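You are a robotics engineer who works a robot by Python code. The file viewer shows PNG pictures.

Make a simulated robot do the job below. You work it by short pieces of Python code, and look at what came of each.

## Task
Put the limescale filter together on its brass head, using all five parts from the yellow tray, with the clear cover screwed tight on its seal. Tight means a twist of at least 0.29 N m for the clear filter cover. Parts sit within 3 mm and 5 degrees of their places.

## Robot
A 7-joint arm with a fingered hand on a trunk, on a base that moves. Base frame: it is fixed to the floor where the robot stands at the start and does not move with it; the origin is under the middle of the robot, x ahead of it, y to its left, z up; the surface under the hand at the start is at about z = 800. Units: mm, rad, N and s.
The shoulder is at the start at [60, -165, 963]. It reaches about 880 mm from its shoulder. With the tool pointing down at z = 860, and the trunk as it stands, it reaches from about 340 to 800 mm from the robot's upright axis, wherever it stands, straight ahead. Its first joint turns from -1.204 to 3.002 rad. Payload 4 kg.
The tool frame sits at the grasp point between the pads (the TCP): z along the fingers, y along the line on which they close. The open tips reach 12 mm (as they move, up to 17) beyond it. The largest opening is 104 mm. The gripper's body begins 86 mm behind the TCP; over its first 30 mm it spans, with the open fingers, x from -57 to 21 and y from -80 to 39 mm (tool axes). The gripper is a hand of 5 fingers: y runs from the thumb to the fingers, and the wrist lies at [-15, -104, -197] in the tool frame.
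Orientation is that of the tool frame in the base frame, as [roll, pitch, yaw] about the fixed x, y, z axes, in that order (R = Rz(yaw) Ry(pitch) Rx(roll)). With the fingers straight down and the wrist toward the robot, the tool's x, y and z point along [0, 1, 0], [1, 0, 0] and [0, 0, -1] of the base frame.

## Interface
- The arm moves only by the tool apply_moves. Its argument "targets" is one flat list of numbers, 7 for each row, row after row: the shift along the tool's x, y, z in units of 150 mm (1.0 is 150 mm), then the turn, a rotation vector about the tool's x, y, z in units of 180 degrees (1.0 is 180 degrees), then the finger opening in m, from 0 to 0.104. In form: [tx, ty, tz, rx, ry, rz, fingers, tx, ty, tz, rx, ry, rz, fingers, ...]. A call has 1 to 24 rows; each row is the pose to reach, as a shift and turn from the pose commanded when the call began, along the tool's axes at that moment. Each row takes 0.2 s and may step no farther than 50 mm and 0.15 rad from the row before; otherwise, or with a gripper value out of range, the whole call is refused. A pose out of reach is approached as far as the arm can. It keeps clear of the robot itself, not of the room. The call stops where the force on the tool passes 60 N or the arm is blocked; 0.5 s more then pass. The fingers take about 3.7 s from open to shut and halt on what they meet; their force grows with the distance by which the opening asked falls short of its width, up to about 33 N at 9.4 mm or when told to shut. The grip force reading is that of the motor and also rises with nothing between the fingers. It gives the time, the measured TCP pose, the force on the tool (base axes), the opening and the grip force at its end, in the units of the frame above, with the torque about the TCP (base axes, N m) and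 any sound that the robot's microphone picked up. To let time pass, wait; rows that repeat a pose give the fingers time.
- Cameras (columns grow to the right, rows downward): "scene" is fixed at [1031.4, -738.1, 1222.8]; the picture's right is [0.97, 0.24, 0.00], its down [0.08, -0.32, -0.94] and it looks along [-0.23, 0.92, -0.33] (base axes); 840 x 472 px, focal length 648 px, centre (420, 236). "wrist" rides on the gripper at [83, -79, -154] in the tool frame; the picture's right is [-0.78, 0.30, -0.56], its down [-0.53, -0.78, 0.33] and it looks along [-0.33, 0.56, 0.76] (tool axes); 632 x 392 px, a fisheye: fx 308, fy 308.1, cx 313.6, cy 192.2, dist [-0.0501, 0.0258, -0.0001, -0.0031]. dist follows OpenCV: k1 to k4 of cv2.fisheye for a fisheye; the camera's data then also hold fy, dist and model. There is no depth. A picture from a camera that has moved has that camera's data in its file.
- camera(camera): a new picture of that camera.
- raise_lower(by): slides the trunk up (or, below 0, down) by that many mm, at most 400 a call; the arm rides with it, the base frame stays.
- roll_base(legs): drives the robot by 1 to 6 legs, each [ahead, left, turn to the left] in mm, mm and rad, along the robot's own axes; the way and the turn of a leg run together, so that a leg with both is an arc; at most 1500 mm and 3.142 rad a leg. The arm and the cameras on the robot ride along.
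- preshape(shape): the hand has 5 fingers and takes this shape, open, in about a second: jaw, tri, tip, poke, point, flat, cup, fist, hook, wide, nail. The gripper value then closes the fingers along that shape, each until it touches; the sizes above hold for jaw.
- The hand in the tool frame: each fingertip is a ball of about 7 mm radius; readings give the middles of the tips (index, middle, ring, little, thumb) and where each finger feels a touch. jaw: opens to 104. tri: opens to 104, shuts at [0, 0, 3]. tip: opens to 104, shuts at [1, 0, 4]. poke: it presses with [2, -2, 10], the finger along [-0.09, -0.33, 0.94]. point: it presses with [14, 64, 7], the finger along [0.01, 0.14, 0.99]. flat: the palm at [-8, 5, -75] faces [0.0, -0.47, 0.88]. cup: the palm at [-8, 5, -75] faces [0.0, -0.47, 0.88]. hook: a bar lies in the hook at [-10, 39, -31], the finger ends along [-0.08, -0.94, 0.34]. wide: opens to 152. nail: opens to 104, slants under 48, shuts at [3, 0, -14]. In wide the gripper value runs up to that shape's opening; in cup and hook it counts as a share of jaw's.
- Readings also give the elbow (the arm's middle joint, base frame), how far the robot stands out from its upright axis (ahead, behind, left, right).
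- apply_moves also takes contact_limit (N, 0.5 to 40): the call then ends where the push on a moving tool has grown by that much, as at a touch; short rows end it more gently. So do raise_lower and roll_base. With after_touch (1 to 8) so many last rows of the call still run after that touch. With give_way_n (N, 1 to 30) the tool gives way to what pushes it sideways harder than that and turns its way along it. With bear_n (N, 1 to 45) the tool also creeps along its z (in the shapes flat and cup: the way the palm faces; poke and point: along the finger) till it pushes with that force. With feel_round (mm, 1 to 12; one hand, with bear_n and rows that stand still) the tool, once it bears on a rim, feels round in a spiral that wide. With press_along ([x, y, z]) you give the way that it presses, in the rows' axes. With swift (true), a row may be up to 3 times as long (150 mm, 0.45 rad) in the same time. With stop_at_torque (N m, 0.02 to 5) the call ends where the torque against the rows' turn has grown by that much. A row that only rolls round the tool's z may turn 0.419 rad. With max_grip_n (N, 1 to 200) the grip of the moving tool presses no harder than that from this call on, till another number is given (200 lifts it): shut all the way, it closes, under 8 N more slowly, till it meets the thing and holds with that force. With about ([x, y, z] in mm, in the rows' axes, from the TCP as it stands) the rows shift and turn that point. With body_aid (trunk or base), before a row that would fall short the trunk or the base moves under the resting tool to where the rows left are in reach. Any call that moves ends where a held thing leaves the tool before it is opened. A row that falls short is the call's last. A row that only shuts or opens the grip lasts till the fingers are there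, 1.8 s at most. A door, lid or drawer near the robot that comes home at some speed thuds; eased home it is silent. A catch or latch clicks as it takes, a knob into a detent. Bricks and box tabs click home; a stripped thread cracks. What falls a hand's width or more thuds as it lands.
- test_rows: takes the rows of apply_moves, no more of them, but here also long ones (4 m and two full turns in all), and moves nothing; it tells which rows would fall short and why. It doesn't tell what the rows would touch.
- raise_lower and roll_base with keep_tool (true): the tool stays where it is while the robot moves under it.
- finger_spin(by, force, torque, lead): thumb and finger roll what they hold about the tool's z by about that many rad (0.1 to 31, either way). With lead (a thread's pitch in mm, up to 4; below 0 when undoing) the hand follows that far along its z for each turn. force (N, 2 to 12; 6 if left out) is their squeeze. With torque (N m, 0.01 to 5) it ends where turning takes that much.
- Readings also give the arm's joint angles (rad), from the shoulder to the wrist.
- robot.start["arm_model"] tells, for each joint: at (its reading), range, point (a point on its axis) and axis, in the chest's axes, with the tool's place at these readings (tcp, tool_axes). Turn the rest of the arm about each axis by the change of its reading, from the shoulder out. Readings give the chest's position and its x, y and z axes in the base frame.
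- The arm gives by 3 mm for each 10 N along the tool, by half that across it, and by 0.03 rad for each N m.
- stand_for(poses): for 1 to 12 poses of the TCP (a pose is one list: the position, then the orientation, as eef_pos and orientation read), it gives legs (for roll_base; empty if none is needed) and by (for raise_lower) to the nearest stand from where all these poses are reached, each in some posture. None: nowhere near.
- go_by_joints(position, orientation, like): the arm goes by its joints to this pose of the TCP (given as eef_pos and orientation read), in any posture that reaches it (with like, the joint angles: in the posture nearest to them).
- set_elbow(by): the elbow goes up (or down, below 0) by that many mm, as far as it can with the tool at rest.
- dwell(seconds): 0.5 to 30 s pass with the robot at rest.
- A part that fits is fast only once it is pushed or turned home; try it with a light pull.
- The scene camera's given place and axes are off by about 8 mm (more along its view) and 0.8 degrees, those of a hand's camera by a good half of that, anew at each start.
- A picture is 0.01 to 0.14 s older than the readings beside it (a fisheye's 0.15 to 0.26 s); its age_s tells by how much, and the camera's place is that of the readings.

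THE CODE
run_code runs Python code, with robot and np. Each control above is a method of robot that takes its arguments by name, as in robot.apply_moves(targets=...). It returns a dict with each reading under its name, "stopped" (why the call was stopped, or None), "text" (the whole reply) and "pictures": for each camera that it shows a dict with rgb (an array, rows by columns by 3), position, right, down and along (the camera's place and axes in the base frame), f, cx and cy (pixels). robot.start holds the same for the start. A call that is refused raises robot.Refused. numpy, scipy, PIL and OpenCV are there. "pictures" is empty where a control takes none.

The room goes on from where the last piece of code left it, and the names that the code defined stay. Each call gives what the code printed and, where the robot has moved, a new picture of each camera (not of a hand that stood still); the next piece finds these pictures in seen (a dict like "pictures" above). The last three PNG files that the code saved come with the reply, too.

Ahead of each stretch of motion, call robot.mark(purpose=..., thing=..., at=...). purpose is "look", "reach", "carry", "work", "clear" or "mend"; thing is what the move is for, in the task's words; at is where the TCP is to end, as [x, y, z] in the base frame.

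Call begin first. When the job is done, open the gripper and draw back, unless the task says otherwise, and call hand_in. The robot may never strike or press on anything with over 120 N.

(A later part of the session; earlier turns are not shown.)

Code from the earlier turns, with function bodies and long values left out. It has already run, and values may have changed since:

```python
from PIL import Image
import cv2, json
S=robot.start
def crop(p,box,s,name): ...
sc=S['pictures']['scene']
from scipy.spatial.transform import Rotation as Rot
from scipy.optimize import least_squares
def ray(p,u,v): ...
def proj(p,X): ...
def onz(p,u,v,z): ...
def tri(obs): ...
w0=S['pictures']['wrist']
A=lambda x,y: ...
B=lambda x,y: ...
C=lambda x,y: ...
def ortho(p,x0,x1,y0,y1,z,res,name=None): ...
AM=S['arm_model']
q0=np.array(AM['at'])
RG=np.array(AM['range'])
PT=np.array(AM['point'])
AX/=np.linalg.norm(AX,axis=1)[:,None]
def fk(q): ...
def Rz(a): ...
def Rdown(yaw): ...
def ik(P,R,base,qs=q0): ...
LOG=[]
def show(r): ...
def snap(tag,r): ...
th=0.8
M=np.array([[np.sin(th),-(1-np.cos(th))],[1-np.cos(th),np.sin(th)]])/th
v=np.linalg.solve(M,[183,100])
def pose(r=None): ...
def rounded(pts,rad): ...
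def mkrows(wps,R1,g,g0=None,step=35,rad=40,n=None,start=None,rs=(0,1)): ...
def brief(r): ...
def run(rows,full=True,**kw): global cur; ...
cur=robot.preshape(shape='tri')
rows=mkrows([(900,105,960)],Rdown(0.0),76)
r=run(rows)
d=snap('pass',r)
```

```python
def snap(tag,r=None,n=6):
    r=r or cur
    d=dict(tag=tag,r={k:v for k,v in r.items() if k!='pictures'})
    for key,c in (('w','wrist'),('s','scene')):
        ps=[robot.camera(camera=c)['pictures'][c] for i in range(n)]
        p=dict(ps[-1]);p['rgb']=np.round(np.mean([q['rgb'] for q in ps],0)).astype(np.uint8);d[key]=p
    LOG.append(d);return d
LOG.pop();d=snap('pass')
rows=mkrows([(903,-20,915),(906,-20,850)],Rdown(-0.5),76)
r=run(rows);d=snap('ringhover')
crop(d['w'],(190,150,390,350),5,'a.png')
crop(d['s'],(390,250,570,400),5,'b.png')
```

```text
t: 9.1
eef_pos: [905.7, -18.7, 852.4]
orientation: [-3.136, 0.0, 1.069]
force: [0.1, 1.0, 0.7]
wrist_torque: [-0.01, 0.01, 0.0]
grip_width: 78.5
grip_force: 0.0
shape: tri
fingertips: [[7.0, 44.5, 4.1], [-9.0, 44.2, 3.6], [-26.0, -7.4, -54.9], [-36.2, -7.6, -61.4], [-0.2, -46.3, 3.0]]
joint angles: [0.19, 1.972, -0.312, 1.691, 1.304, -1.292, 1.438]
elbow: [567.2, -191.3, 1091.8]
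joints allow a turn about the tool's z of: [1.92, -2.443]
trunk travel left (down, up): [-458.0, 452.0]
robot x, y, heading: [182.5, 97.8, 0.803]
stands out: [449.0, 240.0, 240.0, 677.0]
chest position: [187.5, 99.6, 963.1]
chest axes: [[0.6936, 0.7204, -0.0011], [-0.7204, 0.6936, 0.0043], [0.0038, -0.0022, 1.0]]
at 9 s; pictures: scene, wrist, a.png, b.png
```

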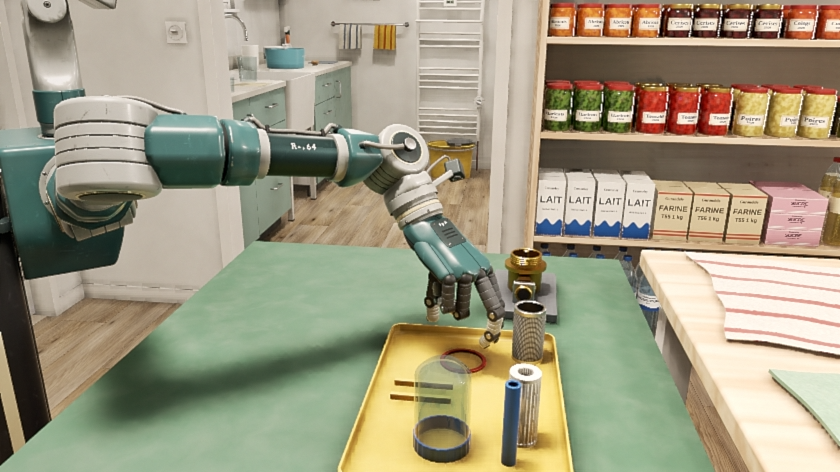

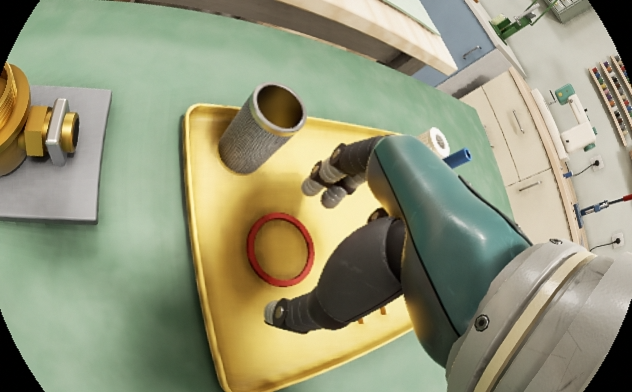

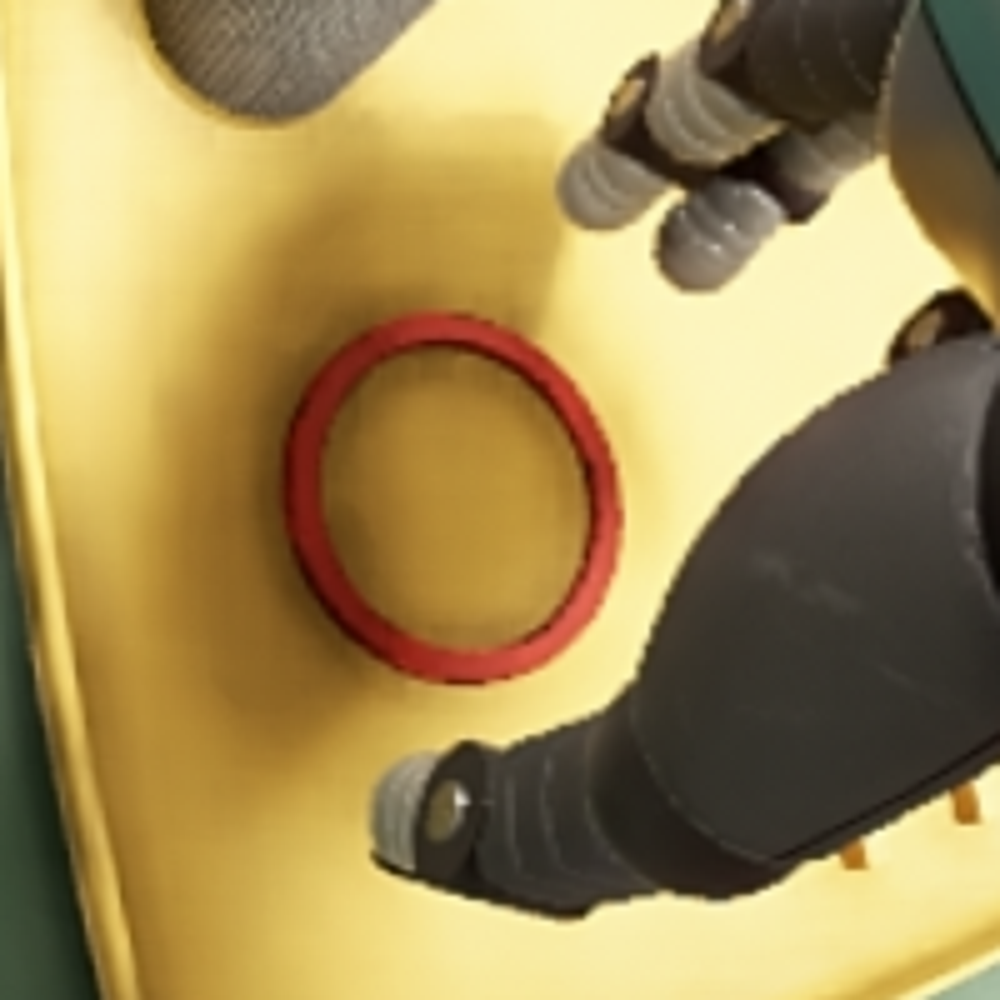

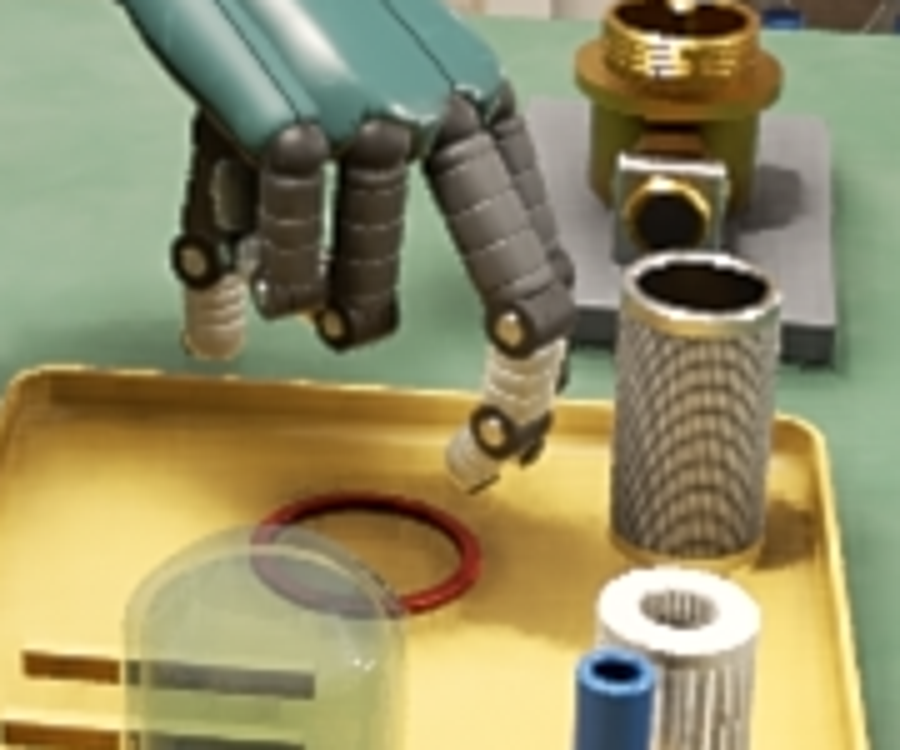

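```python
L={d['tag']:d for d in LOG}
def sheet(items,name,h=10,s=12,cols=5):
    from PIL import ImageDraw
    W=(2*h)*s;rowsn=(len(items)+cols-1)//cols
    out=Image.new('RGB',(W*cols,W*rowsn))
    for i,(p,u,v,lab) in enumerate(items):
        Mx=np.array([[1/s,0,u-h+.5/s],[0,1/s,v-h+.5/s]])
        im=Image.fromarray(cv2.warpAffine(p['rgb'],Mx,(W,W),flags=cv2.INTER_CUBIC|cv2.WARP_INVERSE_MAP))
        dr=ImageDraw.Draw(im);c=W/2
        dr.line([c-6,c,c+6,c],fill=(255,0,255));dr.line([c,c-6,c,c+6],fill=(255,0,255));dr.text((3,3),lab,fill=(255,0,0));dr.rectangle([0,0,W-1,W-1],outline=(0,0,0))
        out.paste(im,((i%cols)*W,(i//cols)*W))
    out.save(name)
OBS=[('pFL','pass','s',487.4,309.3),('pFR','pass','s',556.8,314.8),('pBL','pass','s',495.8,269),('pBR','pass','s',554.8,273.3),
('pFL','pass','w',236,247),('pFR','pass','w',266,174.5),('pBL','pass','w',110,173),('pBR','pass','w',157.3,106.5),
('pFL','ringhover','w',96,220),('pFR','ringhover','w',111,89),
('tA','pass','s',254,240),('tB','pass','s',619,259.5),('tA','stand','w',32,263),('tB','pass','w',131,20),
('spig','pass','s',526.3,250),('spig','pass','w',208.6,143.6),
('tube','pass','s',512.7,383.1),('tube','start','w',321.5,40),('tube','ringhover','w',467,154),
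('cart','pass','s',525.3,371.1),('cart','start','w',307,30),('cart','ringhover','w',439,141),
('slv','pass','s',529.3,306.8),('slv','ringhover','w',279,107),('slv','stand','w',416,347),
('r1','pass','s',394.3,380),('r2','pass','s',390,393.8),('r1','pass','w',353,373),('r2','pass','w',369,375),
('ring','pass','s',462.7,360.3),('ring','ringhover','w',280,249),('ring','stand','w',373,378),('ring','start','w',224.5,34.2)]
sheet([(L[t][c],u,v,f'{i} {n} {t} {c}') for i,(n,t,c,u,v) in enumerate(OBS)][:20],'a.png')
sheet([(L[t][c],u,v,f'{i} {n} {t} {c}') for i,(n,t,c,u,v) in enumerate(OBS)][20:],'b.png')
it=[]
for t in ['stand','pass','ringhover']:
    P,R=pose(L[t]['r'])
    for c in 'sw':
        for j in (0,1,4):
            uv=proj(L[t][c],P+R@np.array(L[t]['r']['fingertips'][j]))[0];it.append((L[t][c],*uv,f'{t} {c} {j} {uv}'))
sheet(it,'c.png',h=16,s=6,cols=6)
```

```text
at 9 s; pictures: a.png, b.png, c.png
```

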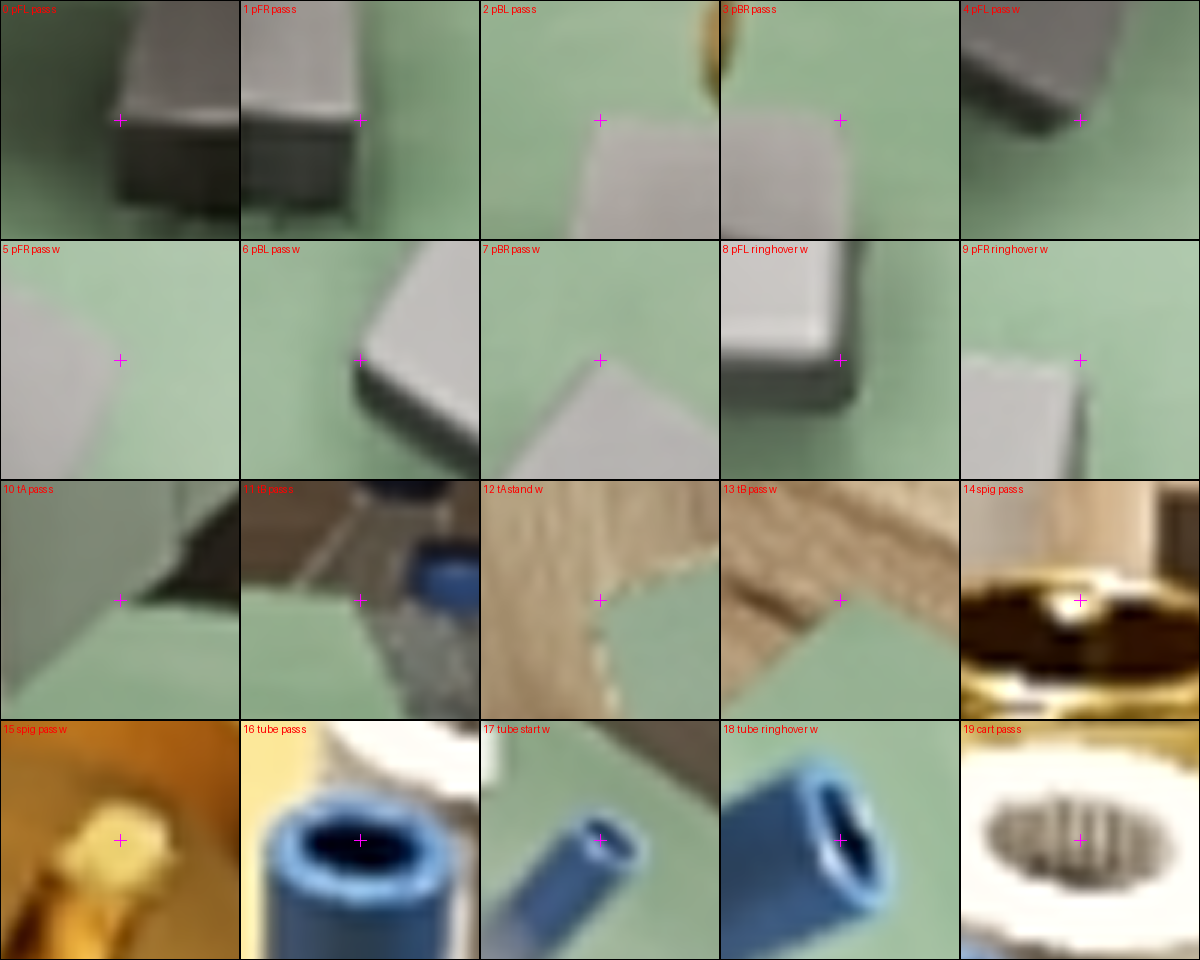

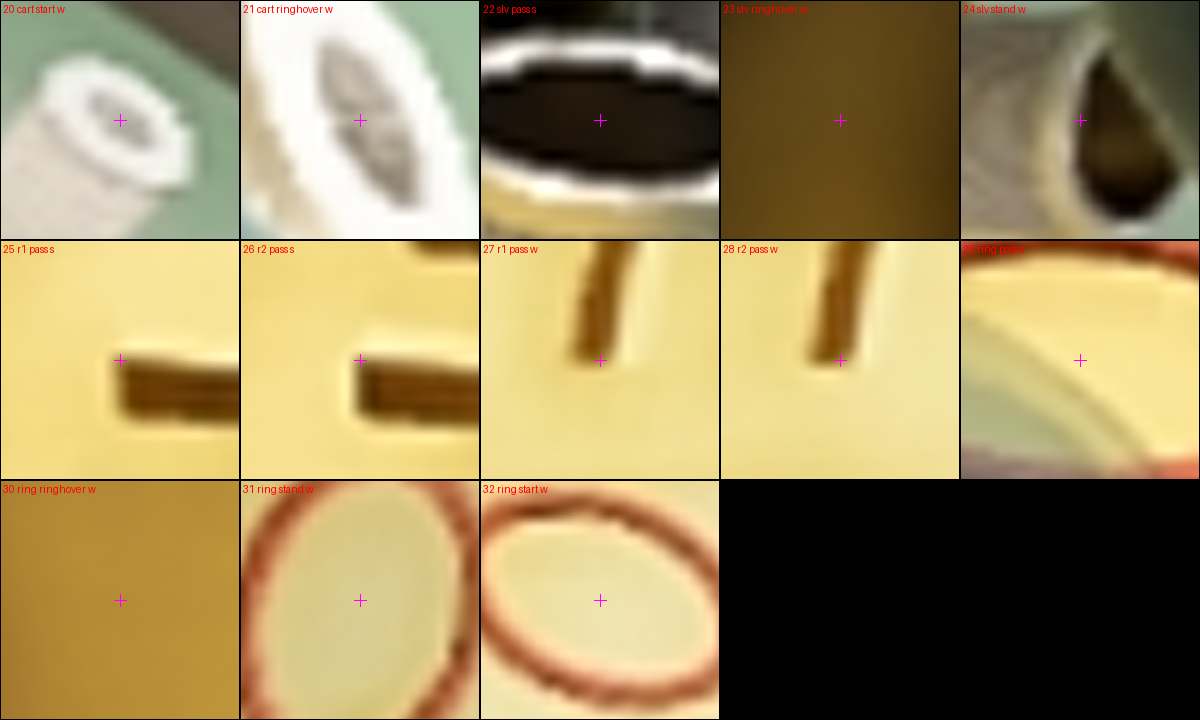

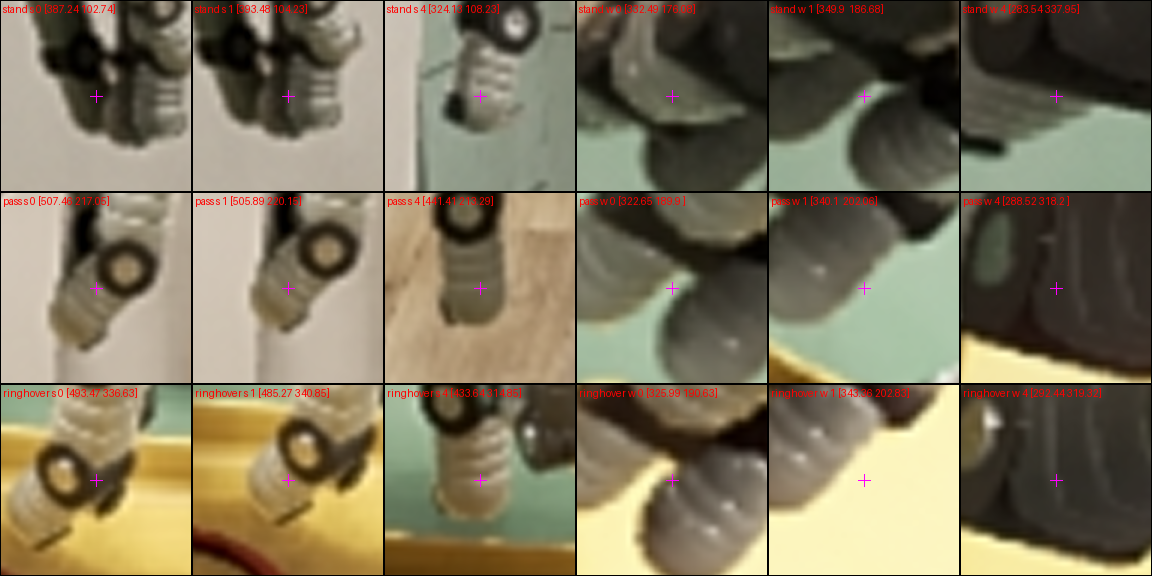

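```python
np.set_printoptions(precision=3,suppress=True,linewidth=160)
for t,d in L.items():
    P,R=pose(d['r']);w=d['w'];C_=np.c_[w['right'],w['down'],w['along']]
    print(t,R.T@(w['position']-P),Rot.from_matrix(R.T@C_).as_rotvec(),w['position']-P-R@np.array([83,-79,-154]))
print({k:v for k,v in seen['wrist'].items() if k!='rgb'})
print({k:v for k,v in L['ringhover']['w'].items() if k!='rgb'})
print({k:v for k,v in cur['pictures']['wrist'].items() if k!='rgb'})
print(robot.camera(camera='wrist')['text'])
```

```text
start [  84.676  -78.227 -153.222] [-0.675  0.67   2.506] [ 0.771  1.679 -0.774]
stand [  83.322  -77.696 -152.744] [-0.673  0.672  2.505] [ 0.669  1.164 -1.256]
pass [  82.673  -77.451 -154.884] [-0.674  0.67   2.507] [ 1.548 -0.319  0.888]
ringhover [  84.32   -78.143 -152.965] [-0.675  0.675  2.504] [ 1.382  0.748 -1.039]
{'position': array([ 878.5,   92.4, 1005.8]), 'right': array([-0.11 , -0.824,  0.556]), 'down': array([-0.939, -0.097, -0.33 ]), 'along': array([ 0.325, -0.559, -0.763]), 'f': 308.0, 'cx': 313.6, 'cy': 192.2, 'fy': 308.1, 'dist': array([-0.05 ,  0.026, -0.   , -0.003]), 'model': 'fisheye', 'age_s': 0.186}
{'position': array([ 878.5,   92.4, 1005.8]), 'right': array([-0.11 , -0.824,  0.556]), 'down': array([-0.939, -0.097, -0.33 ]), 'along': array([ 0.325, -0.559, -0.763]), 'f': 308.0, 'cx': 313.6, 'cy': 192.2, 'fy': 308.1, 'dist': array([-0.05 ,  0.026, -0.   , -0.003]), 'model': 'fisheye', 'age_s': 0.186}
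Traceback (most recent call last):
  File "code9", line 8, in <module>
    print({k:v for k,v in cur['pictures']['wrist'].items() if k!='rgb'})
                          ~~~~~~~~~~~~~~~^^^^^^^^^
KeyError: 'wrist'
at 9 s; pictures: none, as the robot has not moved
```

```python
OBS=[('pFL','pass','s',487.0,309.4),('pFR','pass','s',556.6,314.8),('pBL','pass','s',495.3,268.7),('pBR','pass','s',555.1,272.9),
('pFL','pass','w',235.9,247),('pFR','pass','w',266.3,174.3),('pBL','pass','w',109.7,172.9),('pBR','pass','w',157.3,106.0),
('pFL','ringhover','w',95.7,220),('pFR','ringhover','w',111,89.7),
('tA','pass','s',254,240),('tB','pass','s',618.2,259.0),('tA','stand','w',31.2,263),('tB','pass','w',132,19.2),
('spig','pass','s',525.8,250.2),('spig','pass','w',208.8,143.8),
('tube','pass','s',512.7,383.6),('tube','start','w',322.2,40),('tube','ringhover','w',467.5,153.7),
('cart','pass','s',525.2,371.3),('cart','start','w',307,30),('cart','ringhover','w',439.7,141.2),
('slv','pass','s',529.4,306.8),('slv','ringhover','w',279,107),
('ring','pass','s',462.7,360.1),('ring','ringhover','w',280.1,249),('ring','stand','w',372.9,378.3),('ring','start','w',224.5,34.2)]
def camM(w):
    U,_,Vt=np.linalg.svd(np.c_[w['right'],w['down'],w['along']]);return U@Vt
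def mount():
    ts=[];Rs=[]
    for d in LOG:
        P,R=pose(d['r']);ts.append(R.T@(d['w']['position']-P));Rs.append(R.T@camM(d['w']))
    return np.mean(ts,0),Rot.from_matrix(np.array(Rs)).mean().as_matrix()
MT,MR=mount()
def cpose(w):
    R=camM(w)@MR.T;return w['position']-R@MT,R
def cam(d,c,x=None,src='cam'):
    x=CAL if x is None else x
    p=dict(d[c])
    if c=='s':
        M=camM(p)@Rot.from_rotvec(x[3:6]/1000).as_matrix();p['position']=p['position']+x[0:3]
    else:
        P,R=cpose(p) if src=='cam' else pose(d['r'])
        M=R@MR@Rot.from_rotvec(x[9:12]/1000).as_matrix();p['position']=P+R@(MT+x[6:9])
    p['right'],p['down'],p['along']=M.T;return p
TIPS=[('ringhover','w',0,310.1,186.1),('ringhover','w',1,329.9,198.5),('ringhover','w',4,275.5,311.9),
('stand','s',4,324.3,109.2),('pass','s',4,440.1,214.3),('ringhover','s',4,432.3,315.3),('pass','s',1,504.4,222.3),('ringhover','s',1,483.9,342.0)]
def BA(src='cam',wt=0):
    names=sorted({o[0] for o in OBS})
    X0=[tri([(L[t][c],u,v) for n,t,c,u,v in OBS if n==m])[0] for m in names]
    def f(x):
        X=dict(zip(names,x[12:].reshape(-1,3)));cs={};out=[]
        def g(t,c):
            if (t,c) not in cs: cs[t,c]=cam(L[t],c,x,src)
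            return cs[t,c]
        for n,t,c,u,v in OBS: out+=list((proj(g(t,c),X[n])[0]-[u,v])/0.4)
        for t,c,j,u,v in TIPS:
            P,R=cpose(L[t]['w']);out+=list((proj(g(t,c),P+R@np.array(L[t]['r']['fingertips'][j]))[0]-[u,v])*max(wt,1e-3))
        out+=[(X['pFL'][2]-X[k][2])*5 for k in('pFR','pBL','pBR')]+[(X['tA'][2]-X['tB'][2])*5]
        out+=list(x[:12]/[8,8,8,12,12,12,4,4,4,7,7,7]);return np.array(out)
    s=least_squares(f,np.r_[np.zeros(12),np.ravel(X0)],loss='soft_l1',f_scale=2)
    sd=np.sqrt(np.diag(np.linalg.inv(s.jac.T@s.jac)))
    n=2*len(OBS)
    print(src,wt,'rms',np.sqrt(np.mean(s.fun[:n]**2))*.4,'\ncal',s.x[:12],'\nsd',sd[:12],'\ntips',s.fun[n:n+2*len(TIPS)]/max(wt,1e-3))
    return s.x[:12],dict(zip(names,s.x[12:].reshape(-1,3)))
np.set_printoptions(precision=2,suppress=True,linewidth=160)
for src,wt in (('read',0),('cam',0),('cam',0.7)):
    CAL,PTS=BA(src,wt);print(PTS)
```

```text
read 0 rms 0.29499167403665794 
cal [  1.62 -14.8    6.16  -6.4   10.56  -2.79   1.3    3.52   0.56  -3.82  10.93   0.55] 
sd [2.59 4.14 4.87 3.54 3.07 1.86 1.98 1.79 3.73 2.95 3.77 2.11] 
tips [11.32  6.76  9.1   6.53 12.1  11.27 -3.99 -2.67 -4.47 -4.75 -4.08 -5.21 -5.43 -5.71 -5.1  -6.66]
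{'cart': array([1005.27, -166.64,  878.11]), 'pBL': array([922.65, 270.56, 806.88]), 'pBR': array([1022.43,  276.76,  806.89]), 'pFL': array([930.44, 113.34, 806.85]), 'pFR': array([1030.31,  119.21,  806.81]), 'ring': array([918.32, -25.44, 797.68]), 'slv': array([995.88,   7.03, 867.61]), 'spig': array([976.78, 195.67, 874.14]), 'tA': array([434.48, 345.01, 789.01]), 'tB': array([1132.74,  419.01,  789.01]), 'tube': array([ 996.15, -207.35,  887.28])}
cam 0 rms 0.4588609619827718 
cal [  4.28 -16.65   5.74  -4.48  11.84  -1.1    2.69   6.01   0.65  -4.06  12.97   3.18] 
sd [2.73 4.34 4.92 3.65 3.18 1.91 2.07 1.89 3.73 3.12 4.17 2.4 ] 
tips [12.19 11.18 10.01 10.85 13.66 16.66 -6.18 -1.74 -6.9  -4.34 -6.43 -5.07 -8.07 -5.44 -7.67 -6.76]
{'cart': array([1008.4 , -167.08,  878.2 ]), 'pBL': array([926.35, 270.66, 807.62]), 'pBR': array([1026.36,  276.5 ,  807.63]), 'pFL': array([933.75, 113.27, 807.57]), 'pFR': array([1033.49,  118.95,  807.51]), 'ring': array([921.58, -25.13, 797.73]), 'slv': array([999.08,   7.23, 867.7 ]), 'spig': array([980.4 , 195.39, 874.92]), 'tA': array([436.58, 348.11, 790.16]), 'tB': array([1136.99,  418.25,  790.17]), 'tube': array([ 999.2 , -207.93,  887.39])}
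cam 0.7 rms 0.5761579739615527 
cal [ -5.94 -17.31   3.32   4.66  12.6   -4.85  -7.49   0.    -7.53  -1.54  -4.21   6.79] 
sd [1.72 2.98 4.11 3.91 2.15 1.62 0.87 0.81 0.85 1.66 2.6  2.03] 
tips [ 1.92  1.31 -0.25  0.89  1.17  1.62  0.1   2.71 -0.12  0.44  0.47 -0.05 -0.94 -0.45 -0.03 -1.5 ]
{'cart': array([ 998.57, -168.18,  883.6 ]), 'pBL': array([917.56, 265.5 , 817.83]), 'pBR': array([1016.7 ,  271.61,  817.86]), 'pFL': array([923.94, 110.41, 817.75]), 'pFR': array([1022.92,  116.22,  817.61]), 'ring': array([912.27, -26.72, 805.3 ]), 'slv': array([989.21,   4.33, 875.31]), 'spig': array([971.06, 189.56, 885.02]), 'tA': array([433.03, 338.88, 802.48]), 'tB': array([1125.95,  413.  ,  802.49]), 'tube': array([ 989.46, -208.7 ,  892.18])}
at 9 s; pictures: none, as the robot has not moved
```

```python
def est(d=None):
    d=d or LOG[-1]
    P,R=pose(d['r']);P2,R2=cpose(d['w'])
    return (P+P2)/2,Rot.from_matrix(np.array([R,R2])).mean().as_matrix()
_snap=snap
def snap(tag,n=6):
    d=_snap(tag,None,n);L[tag]=d
    P,R=cpose(d['w']);print(tag,'campose',P,np.round(Rot.from_matrix(R).as_euler('xyz'),4).tolist());return d
rows=mkrows([(912.5,-25.5,822)],Rdown(-0.5),70,start=est(),n=4)
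r=run(rows);d=snap('ringlow')
crop(d['w'],(190,150,390,350),5,'a.png')
crop(d['s'],(400,290,540,400),7,'b.png')
```

```text
t: 10.2
eef_pos: [911.4, -25.8, 820.9]
orientation: [-3.136, 0.0, 1.069]
force: [-0.6, -0.1, -0.1]
wrist_torque: [-0.01, -0.02, 0.01]
grip_width: 69.1
grip_force: 0.1
shape: tri
fingertips: [[8.6, 41.8, 3.4], [-9.1, 42.8, 3.3], [-26.0, -7.4, -54.9], [-37.2, -8.4, -62.0], [0.2, -43.0, 2.8]]
joint angles: [0.195, 1.934, -0.375, 1.686, 1.257, -1.243, 1.457]
elbow: [573.1, -195.1, 1078.1]
joints allow a turn about the tool's z of: [2.094, -2.443]
trunk travel left (down, up): [-458.0, 452.0]
robot x, y, heading: [182.5, 97.8, 0.803]
stands out: [448.0, 240.0, 240.0, 686.0]
chest position: [187.6, 99.5, 963.1]
chest axes: [[0.6936, 0.7204, -0.0011], [-0.7204, 0.6936, 0.0044], [0.004, -0.0022, 1.0]]
ringlow campose [911.99 -24.97 821.65] [-3.1373, -0.0007, 1.0691]
at 10 s; pictures: scene, wrist, a.png, b.png
```

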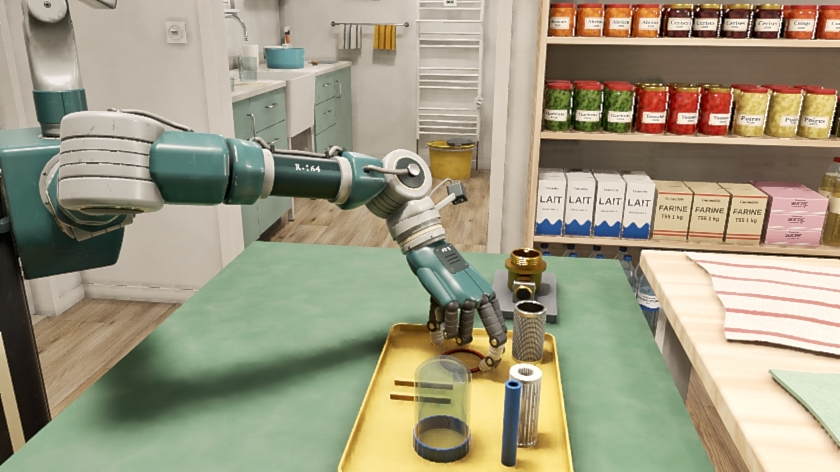

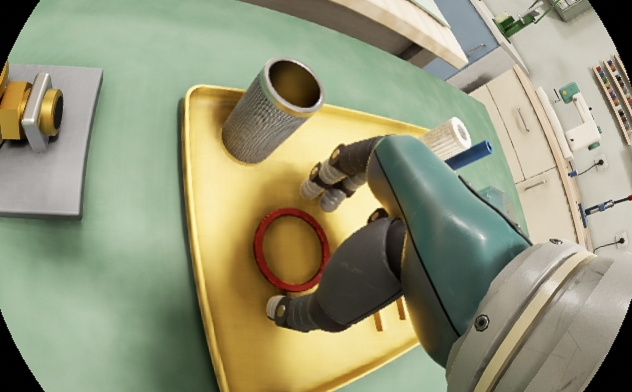

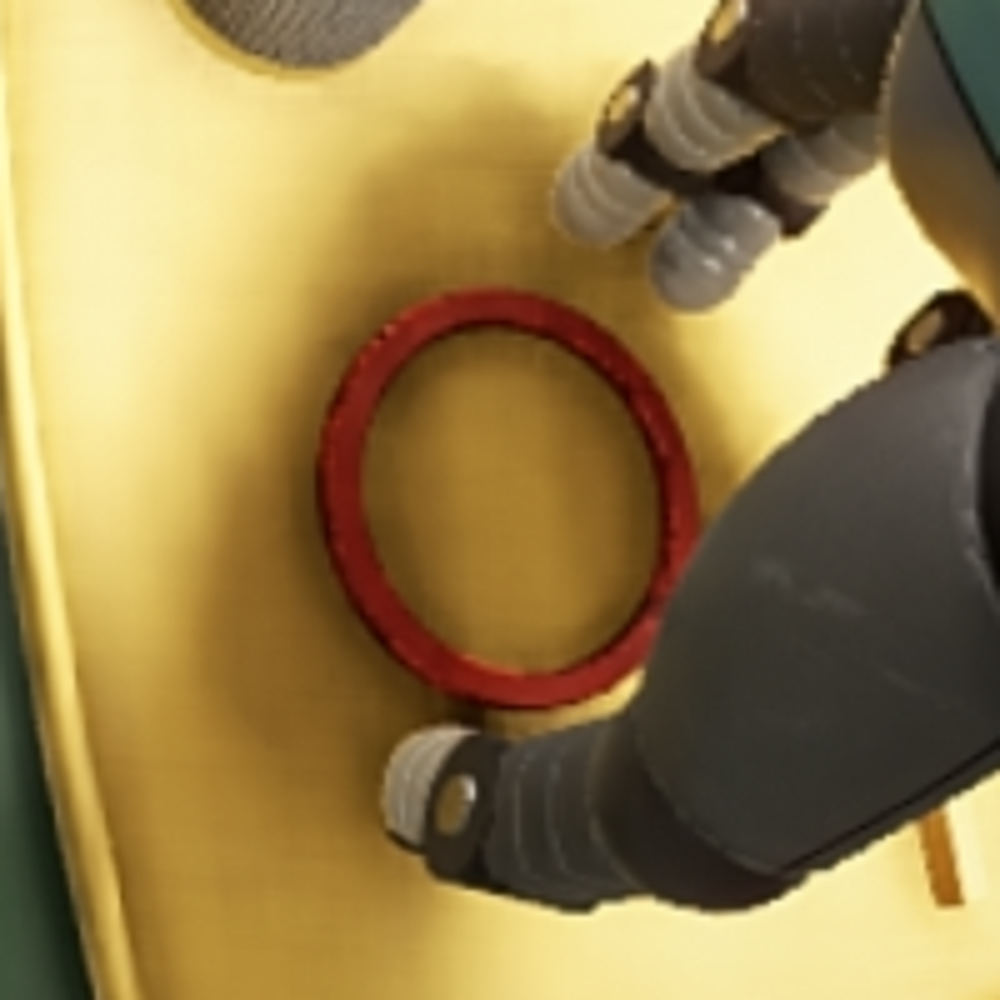

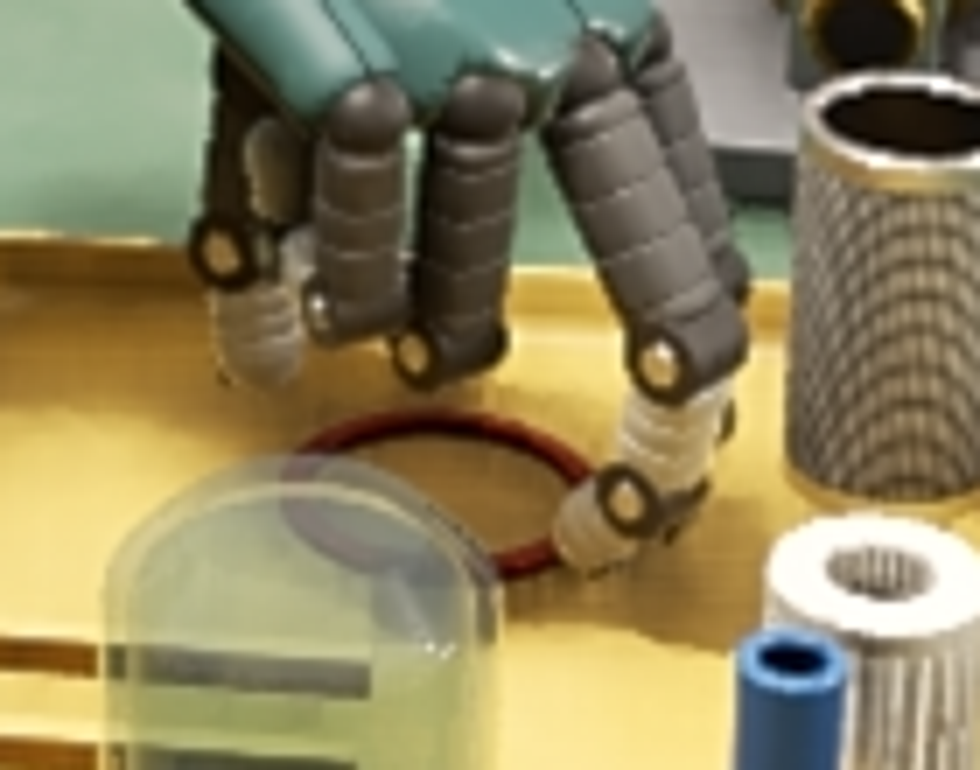

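```python
from scipy.ndimage import map_coordinates, gaussian_filter1d
def circ(c,r,a,ax=None):
    c=np.array(c,float)
    if ax is None: e1,e2=np.array([1.,0,0]),np.array([0,1.,0])
    else:
        ax=np.array(ax)/np.linalg.norm(ax);e1=np.cross([0,1,0],ax);e1/=np.linalg.norm(e1);e2=np.cross(ax,e1)
    return c+r*(np.cos(a)[:,None]*e1+np.sin(a)[:,None]*e2)
def arc(p,c,r,a0,a1,n=24,ax=None):
    # angles in degrees, 0 = toward the camera
    b=np.arctan2(*(p['position']-c)[1::-1]);return circ(c,r,b+np.radians(np.linspace(a0,a1,n)),ax)
def edges(p,X,k=2.5,col=None,thr=4):
    uv=proj(p,X);t=np.gradient(uv,axis=0);t/=np.linalg.norm(t,axis=1)[:,None];nrm=np.c_[-t[:,1],t[:,0]]
    s=np.arange(-k-1,k+1.01,.1);im=p['rgb'].astype(float);out=[]
    G=uv[:,None,None,:]+s[None,:,None,None]*nrm[:,None,None,:]+np.array([-1,0,1.])[None,None,:,None]*t[:,None,None,:]
    pr=np.stack([map_coordinates(im[...,c],[G[...,1],G[...,0]],order=1).mean(-1) for c in range(3)],-1)
    g=gaussian_filter1d(pr,5,axis=1,order=1)*10
    sc_=np.linalg.norm(g,axis=-1) if col is None else g@np.array(col,float)
    for i in range(len(uv)):
        q=sc_[i,10:-10];j=q.argmax()
        if 0<j<len(q)-1 and q[j]>thr and 3<uv[i,0]<im.shape[1]-4 and 3<uv[i,1]<im.shape[0]-4: out.append(uv[i]+s[j+10]*nrm[i])
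    return np.array(out).reshape(-1,2)
def cdist(uv,curve):
    a=curve[:-1];b=curve[1:]-a;L2=(b*b).sum(1)
    dd=uv[:,None]-a;tt=np.clip((dd*b).sum(-1)/L2,0,1);e=dd-tt[...,None]*b;j=(e*e).sum(-1).argmin(1);i=np.arange(len(uv))
    return (dd[i,j,0]*b[j,1]-dd[i,j,1]*b[j,0])/np.sqrt(L2[j])
AA=np.linspace(0,2*np.pi,73)
def overlay(p,curves,pts,name=None,box=None,s=6,m=12):
    from PIL import ImageDraw
    cs=[proj(p,c) for c in curves]
    if box is None:
        al=np.vstack(cs);box=(int(al[:,0].min()-m),int(al[:,1].min()-m),int(al[:,0].max()+m),int(al[:,1].max()+m))
    im=Image.fromarray(p['rgb']).crop(box);im=im.resize((im.width*s,im.height*s),Image.BICUBIC);dr=ImageDraw.Draw(im)
    T=lambda q:(q+.5-box[:2])*s
    for c in cs: dr.line([tuple(x) for x in T(c)],fill=(0,255,255))
    for q in pts:
        for x in T(q): dr.ellipse([x[0]-1.5,x[1]-1.5,x[0]+1.5,x[1]+1.5],fill=(255,0,255))
    if name: im.save(name)
    return im
def hcat(ims,name):
    o=Image.new('RGB',(sum(i.width for i in ims),max(i.height for i in ims)));x=0
    for i in ims:o.paste(i,(x,0));x+=i.width
    o.save(name)
def ringprims(p,c,Ro=29,Ri=24.5,h=3):
    z=np.array([0,0,h/2])
    return [(-h/2,Ro,-85,85,[0,1,0]),(h/2,Ro,95,265,[0,1,0]),(h/2,Ri,-80,80,[0,-1,0]),(-h/2,Ri,100,260,[0,-1,0])]
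def track(p,c,prims,ks=(4,3,2),ax=None):
    c=np.array(c,float);z=np.array([0,0,1.]) if ax is None else ax
    for k in ks:
        E=[edges(p,arc(p,c+z*dz,r,a0,a1,max(5,int((a1-a0)/8)),ax),k,col) for dz,r,a0,a1,col in prims]
        c0=c.copy()
        f=lambda x:np.concatenate([cdist(e,proj(p,circ(x+z*pr[0],pr[1],AA,ax))) for e,pr in zip(E,prims)]+[(x-c0)*.02])
        s=least_squares(f,c,loss='cauchy',f_scale=.5);c=s.x
    return c,E,np.median(abs(s.fun))
ims=[];EO=[]
for t,c in [('ringlow','w'),('ringhover','w'),('start','w'),('stand','w'),('pass','s')]:
    p=cam(L[t],c);pr=ringprims(p,PTS['ring']);cc,E,e=track(p,PTS['ring'],pr);print(t,c,cc,e)
    ims.append(overlay(p,[circ(cc+[0,0,1.5],29,AA)],E,s=4,m=5))
    for k,e in zip(['ring_ob','ring_ot','ring_it','ring_ib'],E): EO.append((t,c,k,e))
hcat(ims,'a.png')
ims=[]
for t,c in [('ringlow','w'),('ringhover','w'),('pass','s')]:
    p=cam(L[t],c);cc,E,e=track(p,PTS['slv'],[(0,17,0,352,[0,.3,1])]);print(t,c,cc,e)
    ims.append(overlay(p,[circ(cc,17,AA),circ(cc,20,AA)],E,s=5,m=5));EO.append((t,c,'slv_it',E[0]))
hcat(ims,'b.png')
it=[]
for n in ['pFL','pFR','tube','cart']:
    p=cam(L['ringlow'],'w');uv=proj(p,PTS[n])[0];it.append((p,*uv,f'{n} {uv}'))
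sheet(it,'c.png')
```

```text
ringlow w [912.86 -27.   805.4 ] 0.3200882483465651
ringhover w [912.38 -27.12 806.84] 0.27053182933232645
start w [914.06 -26.86 803.95] 0.08303814971926371
stand w [912.48 -30.13 799.24] 0.09978177018082211
pass s [913.01 -33.81 809.51] 0.09883988006017957
ringlow w [993.83   1.42 871.19] 0.18894633679796335
ringhover w [992.83   1.81 872.49] 0.17689857451140567
pass s [988.46  58.98 850.65] 0.19969102944308592
at 10 s; pictures: a.png, b.png, c.png
```

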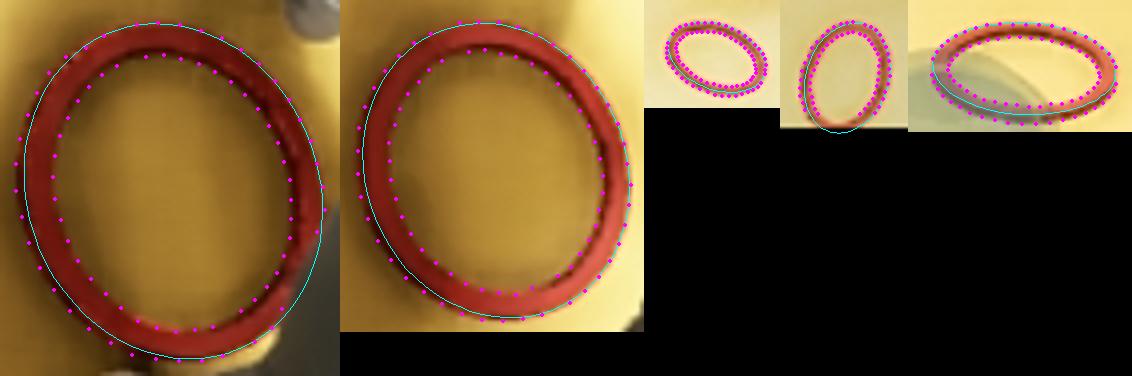

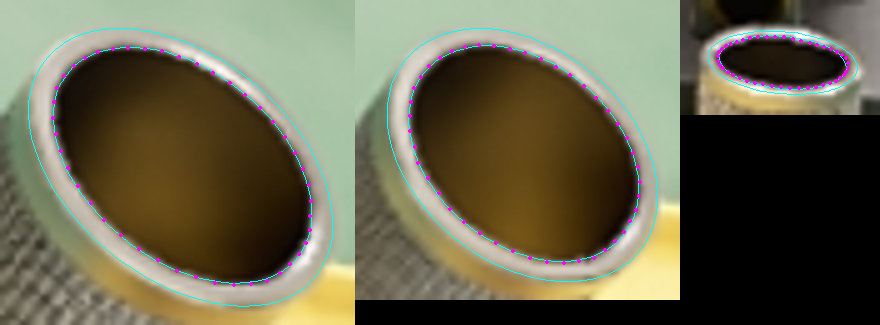

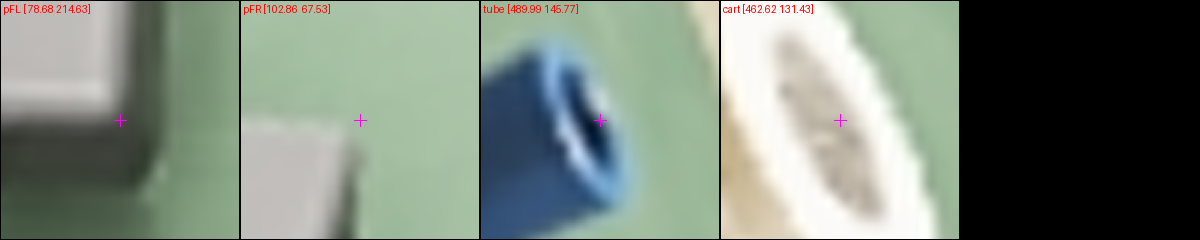

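```python
OBS=[o for o in OBS if o[0] not in('ring','slv')]+[('pFL','ringlow','w',78.6,214.6),('pFR','ringlow','w',102.2,67.9),('tube','ringlow','w',488.5,146.0),('cart','ringlow','w',461.7,132.0)]
TIPS+=[('ringlow','w',0,309.3,189.5),('ringlow','w',1,328.9,202.3),('ringlow','w',4,278,306.5),('ringlow','s',4,436.6,339.0),('ringlow','s',1,484.4,365.3)]
ims=[]
hc=PTS['spig']-[0,0,6]
for t,c in [('pass','w'),('pass','s')]:
    p=cam(L[t],c)
    ims.append(overlay(p,[circ(hc,24,AA),circ(hc,20.5,AA),circ(hc-[0,0,14],32,AA),circ(hc-[0,0,14],24,AA)],[],s=8,m=5))
hcat(ims,'a.png')
CIR={'ring_ob':('ring','-hr','Ro'),'ring_ot':('ring','hr','Ro'),'ring_it':('ring','hr','Ri'),'ring_ib':('ring','-hr','Ri'),'slv_it':('slv','0','Si')}
DIM=dict(hr=1.5,Ro=29,Ri=24.5,Si=17)
PRIOR=[]
def BA2(wt=0.5,verbose=True):
    names=sorted({o[0] for o in OBS}|{v[0] for v in CIR.values()});dn=list(DIM)
    views=sorted({o[1] for o in OBS if o[2]=='w'}|{e[0] for e in EO if e[1]=='w'}|{e[0] for e in TIPS})
    E0={t:est(L[t]) for t in views}
    def unpack(x):
        i=12+3*len(names);j=i+len(dn)
        return dict(zip(names,x[12:i].reshape(-1,3))),dict(zip(dn,x[i:j])),dict(zip(views,x[j:].reshape(-1,6))),x[j:]
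    def f(x):
        X,D,V,vv=unpack(x);out=[];cs={};PS={}
        s_=cam(L['pass'],'s',x);Q=MR@Rot.from_rotvec(x[9:12]/1000).as_matrix()
        for t in views:
            P,R=E0[t];P=P+V[t][:3];R=Rot.from_rotvec(V[t][3:]/1000).as_matrix()@R;PS[t]=P,R
            p=dict(L[t]['w']);p['position']=P+R@(MT+x[6:9]);p['right'],p['down'],p['along']=(R@Q).T;cs[t]=p
        g=lambda t,c: s_ if c=='s' else cs[t]
        for n,t,c,u,v in OBS: out+=list((proj(g(t,c),X[n])[0]-[u,v])/0.35)
        for t,c,j,u,v in TIPS:
            P,R=PS[t];out+=list((proj(g(t,c),P+R@np.array(L[t]['r']['fingertips'][j]))[0]-[u,v])*max(wt,1e-3))
        for t,c,k,e in EO:
            n,dz,rr=CIR[k]
            if len(e): out+=list(cdist(e,proj(g(t,c),circ(X[n]+[0,0,eval(dz,{},D)],D[rr],AA)))/0.6)
        out+=[(X['pFL'][2]-X[k][2])*5 for k in('pFR','pBL','pBR')]+[(X['tA'][2]-X['tB'][2])*5]+[fn(X,D) for fn in PRIOR]
        out+=list(x[:12]/[8,10,8,12,12,12,4,4,4,7,7,7])+list((vv.reshape(-1,6)/[.4,.4,.4,1.2,1.2,1.2]).ravel());return np.array(out)
    s=least_squares(f,np.r_[CAL,np.ravel([PTS[n] for n in names]),[DIM[k] for k in dn],np.zeros(6*len(views))],loss='soft_l1',f_scale=2,max_nfev=15)
    sd=np.sqrt(np.diag(np.linalg.inv(s.jac.T@s.jac)));n=2*len(OBS);X,D,V,_=unpack(s.x)
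    print(wt,'cost',s.cost,'rms',np.sqrt(np.mean(s.fun[:n]**2))*.35,'\ncal',s.x[:12],'\nsd',sd[:12],'\ntips',s.fun[n:n+2*len(TIPS)]/max(wt,1e-3));print(X);print({k:round(float(v),2) for k,v in D.items()});print(V)
    return s.x[:12],X,D,V
res0=BA2(0);res1=BA2(0.5)
```

```text
0 cost 74.11243604636641 rms 0.21632635781725204 
cal [ -0.05 -13.76  -3.02   1.58   9.79  -4.53  -3.78   3.66  -1.15  -5.36   4.34   0.95] 
sd [2.3  3.06 4.27 2.58 2.5  1.6  1.48 1.49 3.68 2.35 2.37 1.75] 
tips [ 7.05  3.96  5.05  3.85  6.35  8.47 -2.52 -3.54 -3.57 -5.   -2.45 -5.17 -4.33 -5.98 -3.17 -6.6   5.47  2.04  5.91  1.59  5.3   8.47 -2.28 -5.47 -2.13 -5.89]
{'cart': array([1002.98, -169.36,  877.57]), 'pBL': array([920.01, 267.14, 808.77]), 'pBR': array([1019.29,  273.33,  808.8 ]), 'pFL': array([928.22, 110.13, 808.71]), 'pFR': array([1027.47,  116.02,  808.66]), 'ring': array([916.44, -28.82, 799.03]), 'slv': array([994.58,   3.35, 868.5 ]), 'spig': array([974.36, 191.89, 875.54]), 'tA': array([435.89, 340.78, 792.15]), 'tB': array([1128.34,  414.93,  792.15]), 'tube': array([ 994.08, -209.83,  886.33])}
{'hr': 1.02, 'Ro': 29.59, 'Ri': 24.12, 'Si': 16.51}
{'pass': array([-1.17,  0.5 , -0.45,  0.43,  1.14,  1.08]), 'ringhover': array([ 0.42, -0.08, -0.96,  0.61,  0.16, -1.51]), 'ringlow': array([-0.12, -0.29,  0.81,  0.08,  0.34, -0.14]), 'stand': array([ 0.34, -0.02,  0.24, -0.63, -1.43,  0.7 ]), 'start': array([ 0.09, -0.03,  0.23,  0.46, -1.5 , -0.4 ])}
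0.5 cost 82.1192615824155 rms 0.2520856792501749 
cal [ -3.26 -10.86  -0.53   5.11   8.29  -6.26  -6.68  -0.09  -7.49  -1.97   0.39   1.87] 
sd [1.7  2.47 2.66 2.42 2.08 1.46 0.66 0.74 0.84 1.67 1.71 1.46] 
tips [ 1.49  1.68 -0.78  1.32  0.48  1.71  0.02  0.68 -0.91 -0.21  0.24 -0.04 -1.45 -1.   -0.16 -1.03 -0.1  -0.32  0.05 -1.   -0.58  1.87  0.46 -0.34  0.92 -0.33]
{'cart': array([ 998.9 , -168.78,  884.21]), 'pBL': array([915.53, 265.81, 816.92]), 'pBR': array([1014.33,  272.27,  816.95]), 'pFL': array([923.81, 109.76, 816.85]), 'pFR': array([1022.61,  115.88,  816.77]), 'ring': array([912.51, -28.46, 806.38]), 'slv': array([990.17,   3.38, 875.65]), 'spig': array([969.63, 190.73, 883.35]), 'tA': array([434.33, 337.3 , 801.17]), 'tB': array([1122.46,  413.53,  801.18]), 'tube': array([ 990.11, -209.18,  892.81])}
{'hr': 1.02, 'Ro': 29.44, 'Ri': 24.0, 'Si': 16.46}
{'pass': array([-1.39,  0.81, -0.58,  0.51,  1.28,  1.38]), 'ringhover': array([ 0.42, -0.33, -0.63,  0.29,  0.17, -1.72]), 'ringlow': array([-0.05, -0.41,  1.24, -0.22,  0.38, -0.31]), 'stand': array([ 0.24,  0.12,  0.13, -0.06, -0.88,  0.82]), 'start': array([ 0.15,  0.  ,  0.17,  0.45, -1.15, -0.32])}
at 10 s; pictures: a.png
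```

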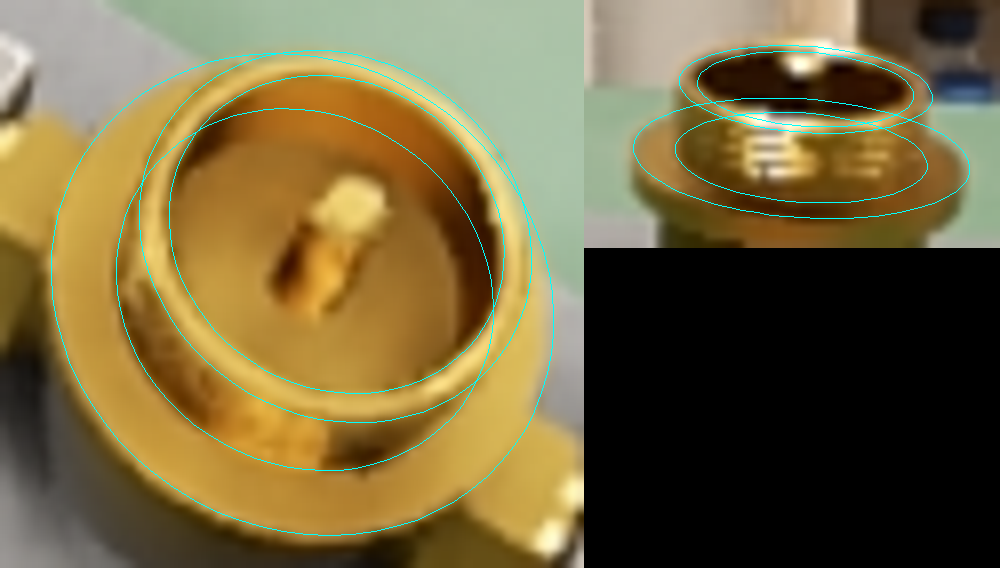

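```python
CAL,PTS,DIM,VW=res1
rows=mkrows([(912.8,-28.0,818),(912.8,-28.0,804)],Rdown(-0.5),70,start=est(),n=9,rad=3)
r=run(rows,contact_limit=3)
d=snap('ringtouch')
crop(d['w'],(190,150,390,350),5,'a.png')
crop(d['s'],(400,290,540,400),7,'b.png')
```

```text
t: 12.0
eef_pos: [913.5, -29.6, 815.8]
orientation: [3.139, 0.002, 1.07]
force: [0.4, 0.8, 0.6]
wrist_torque: [-0.03, 0.0, -0.01]
grip_width: 69.4
grip_force: 0.1
shape: tri
fingertips: [[7.8, 41.6, 3.6], [-9.1, 42.8, 3.3], [-26.0, -7.4, -54.9], [-37.2, -8.4, -62.0], [0.2, -43.0, 2.8]]
touch: [[12.8, 45.9, 12.0], -, -, -, -]
joint angles: [0.199, 1.929, -0.394, 1.686, 1.237, -1.229, 1.468]
elbow: [573.8, -198.0, 1077.1]
joints allow a turn about the tool's z of: [2.094, -2.443]
trunk travel left (down, up): [-457.0, 453.0]
robot x, y, heading: [182.5, 97.8, 0.803]
stands out: [446.0, 240.0, 240.0, 689.0]
chest position: [187.5, 99.6, 963.1]
chest axes: [[0.6936, 0.7204, -0.001], [-0.7204, 0.6936, 0.0043], [0.0038, -0.0022, 1.0]]
stopped in row 6: the force on the tool changed by as much as was asked; the commanded pose now lies on the row's line, as far along as the tool got
ringtouch campose [913.48 -28.21 814.09] [3.1372, 0.0, 1.069]
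at 12 s; pictures: scene, wrist, a.png, b.png
```

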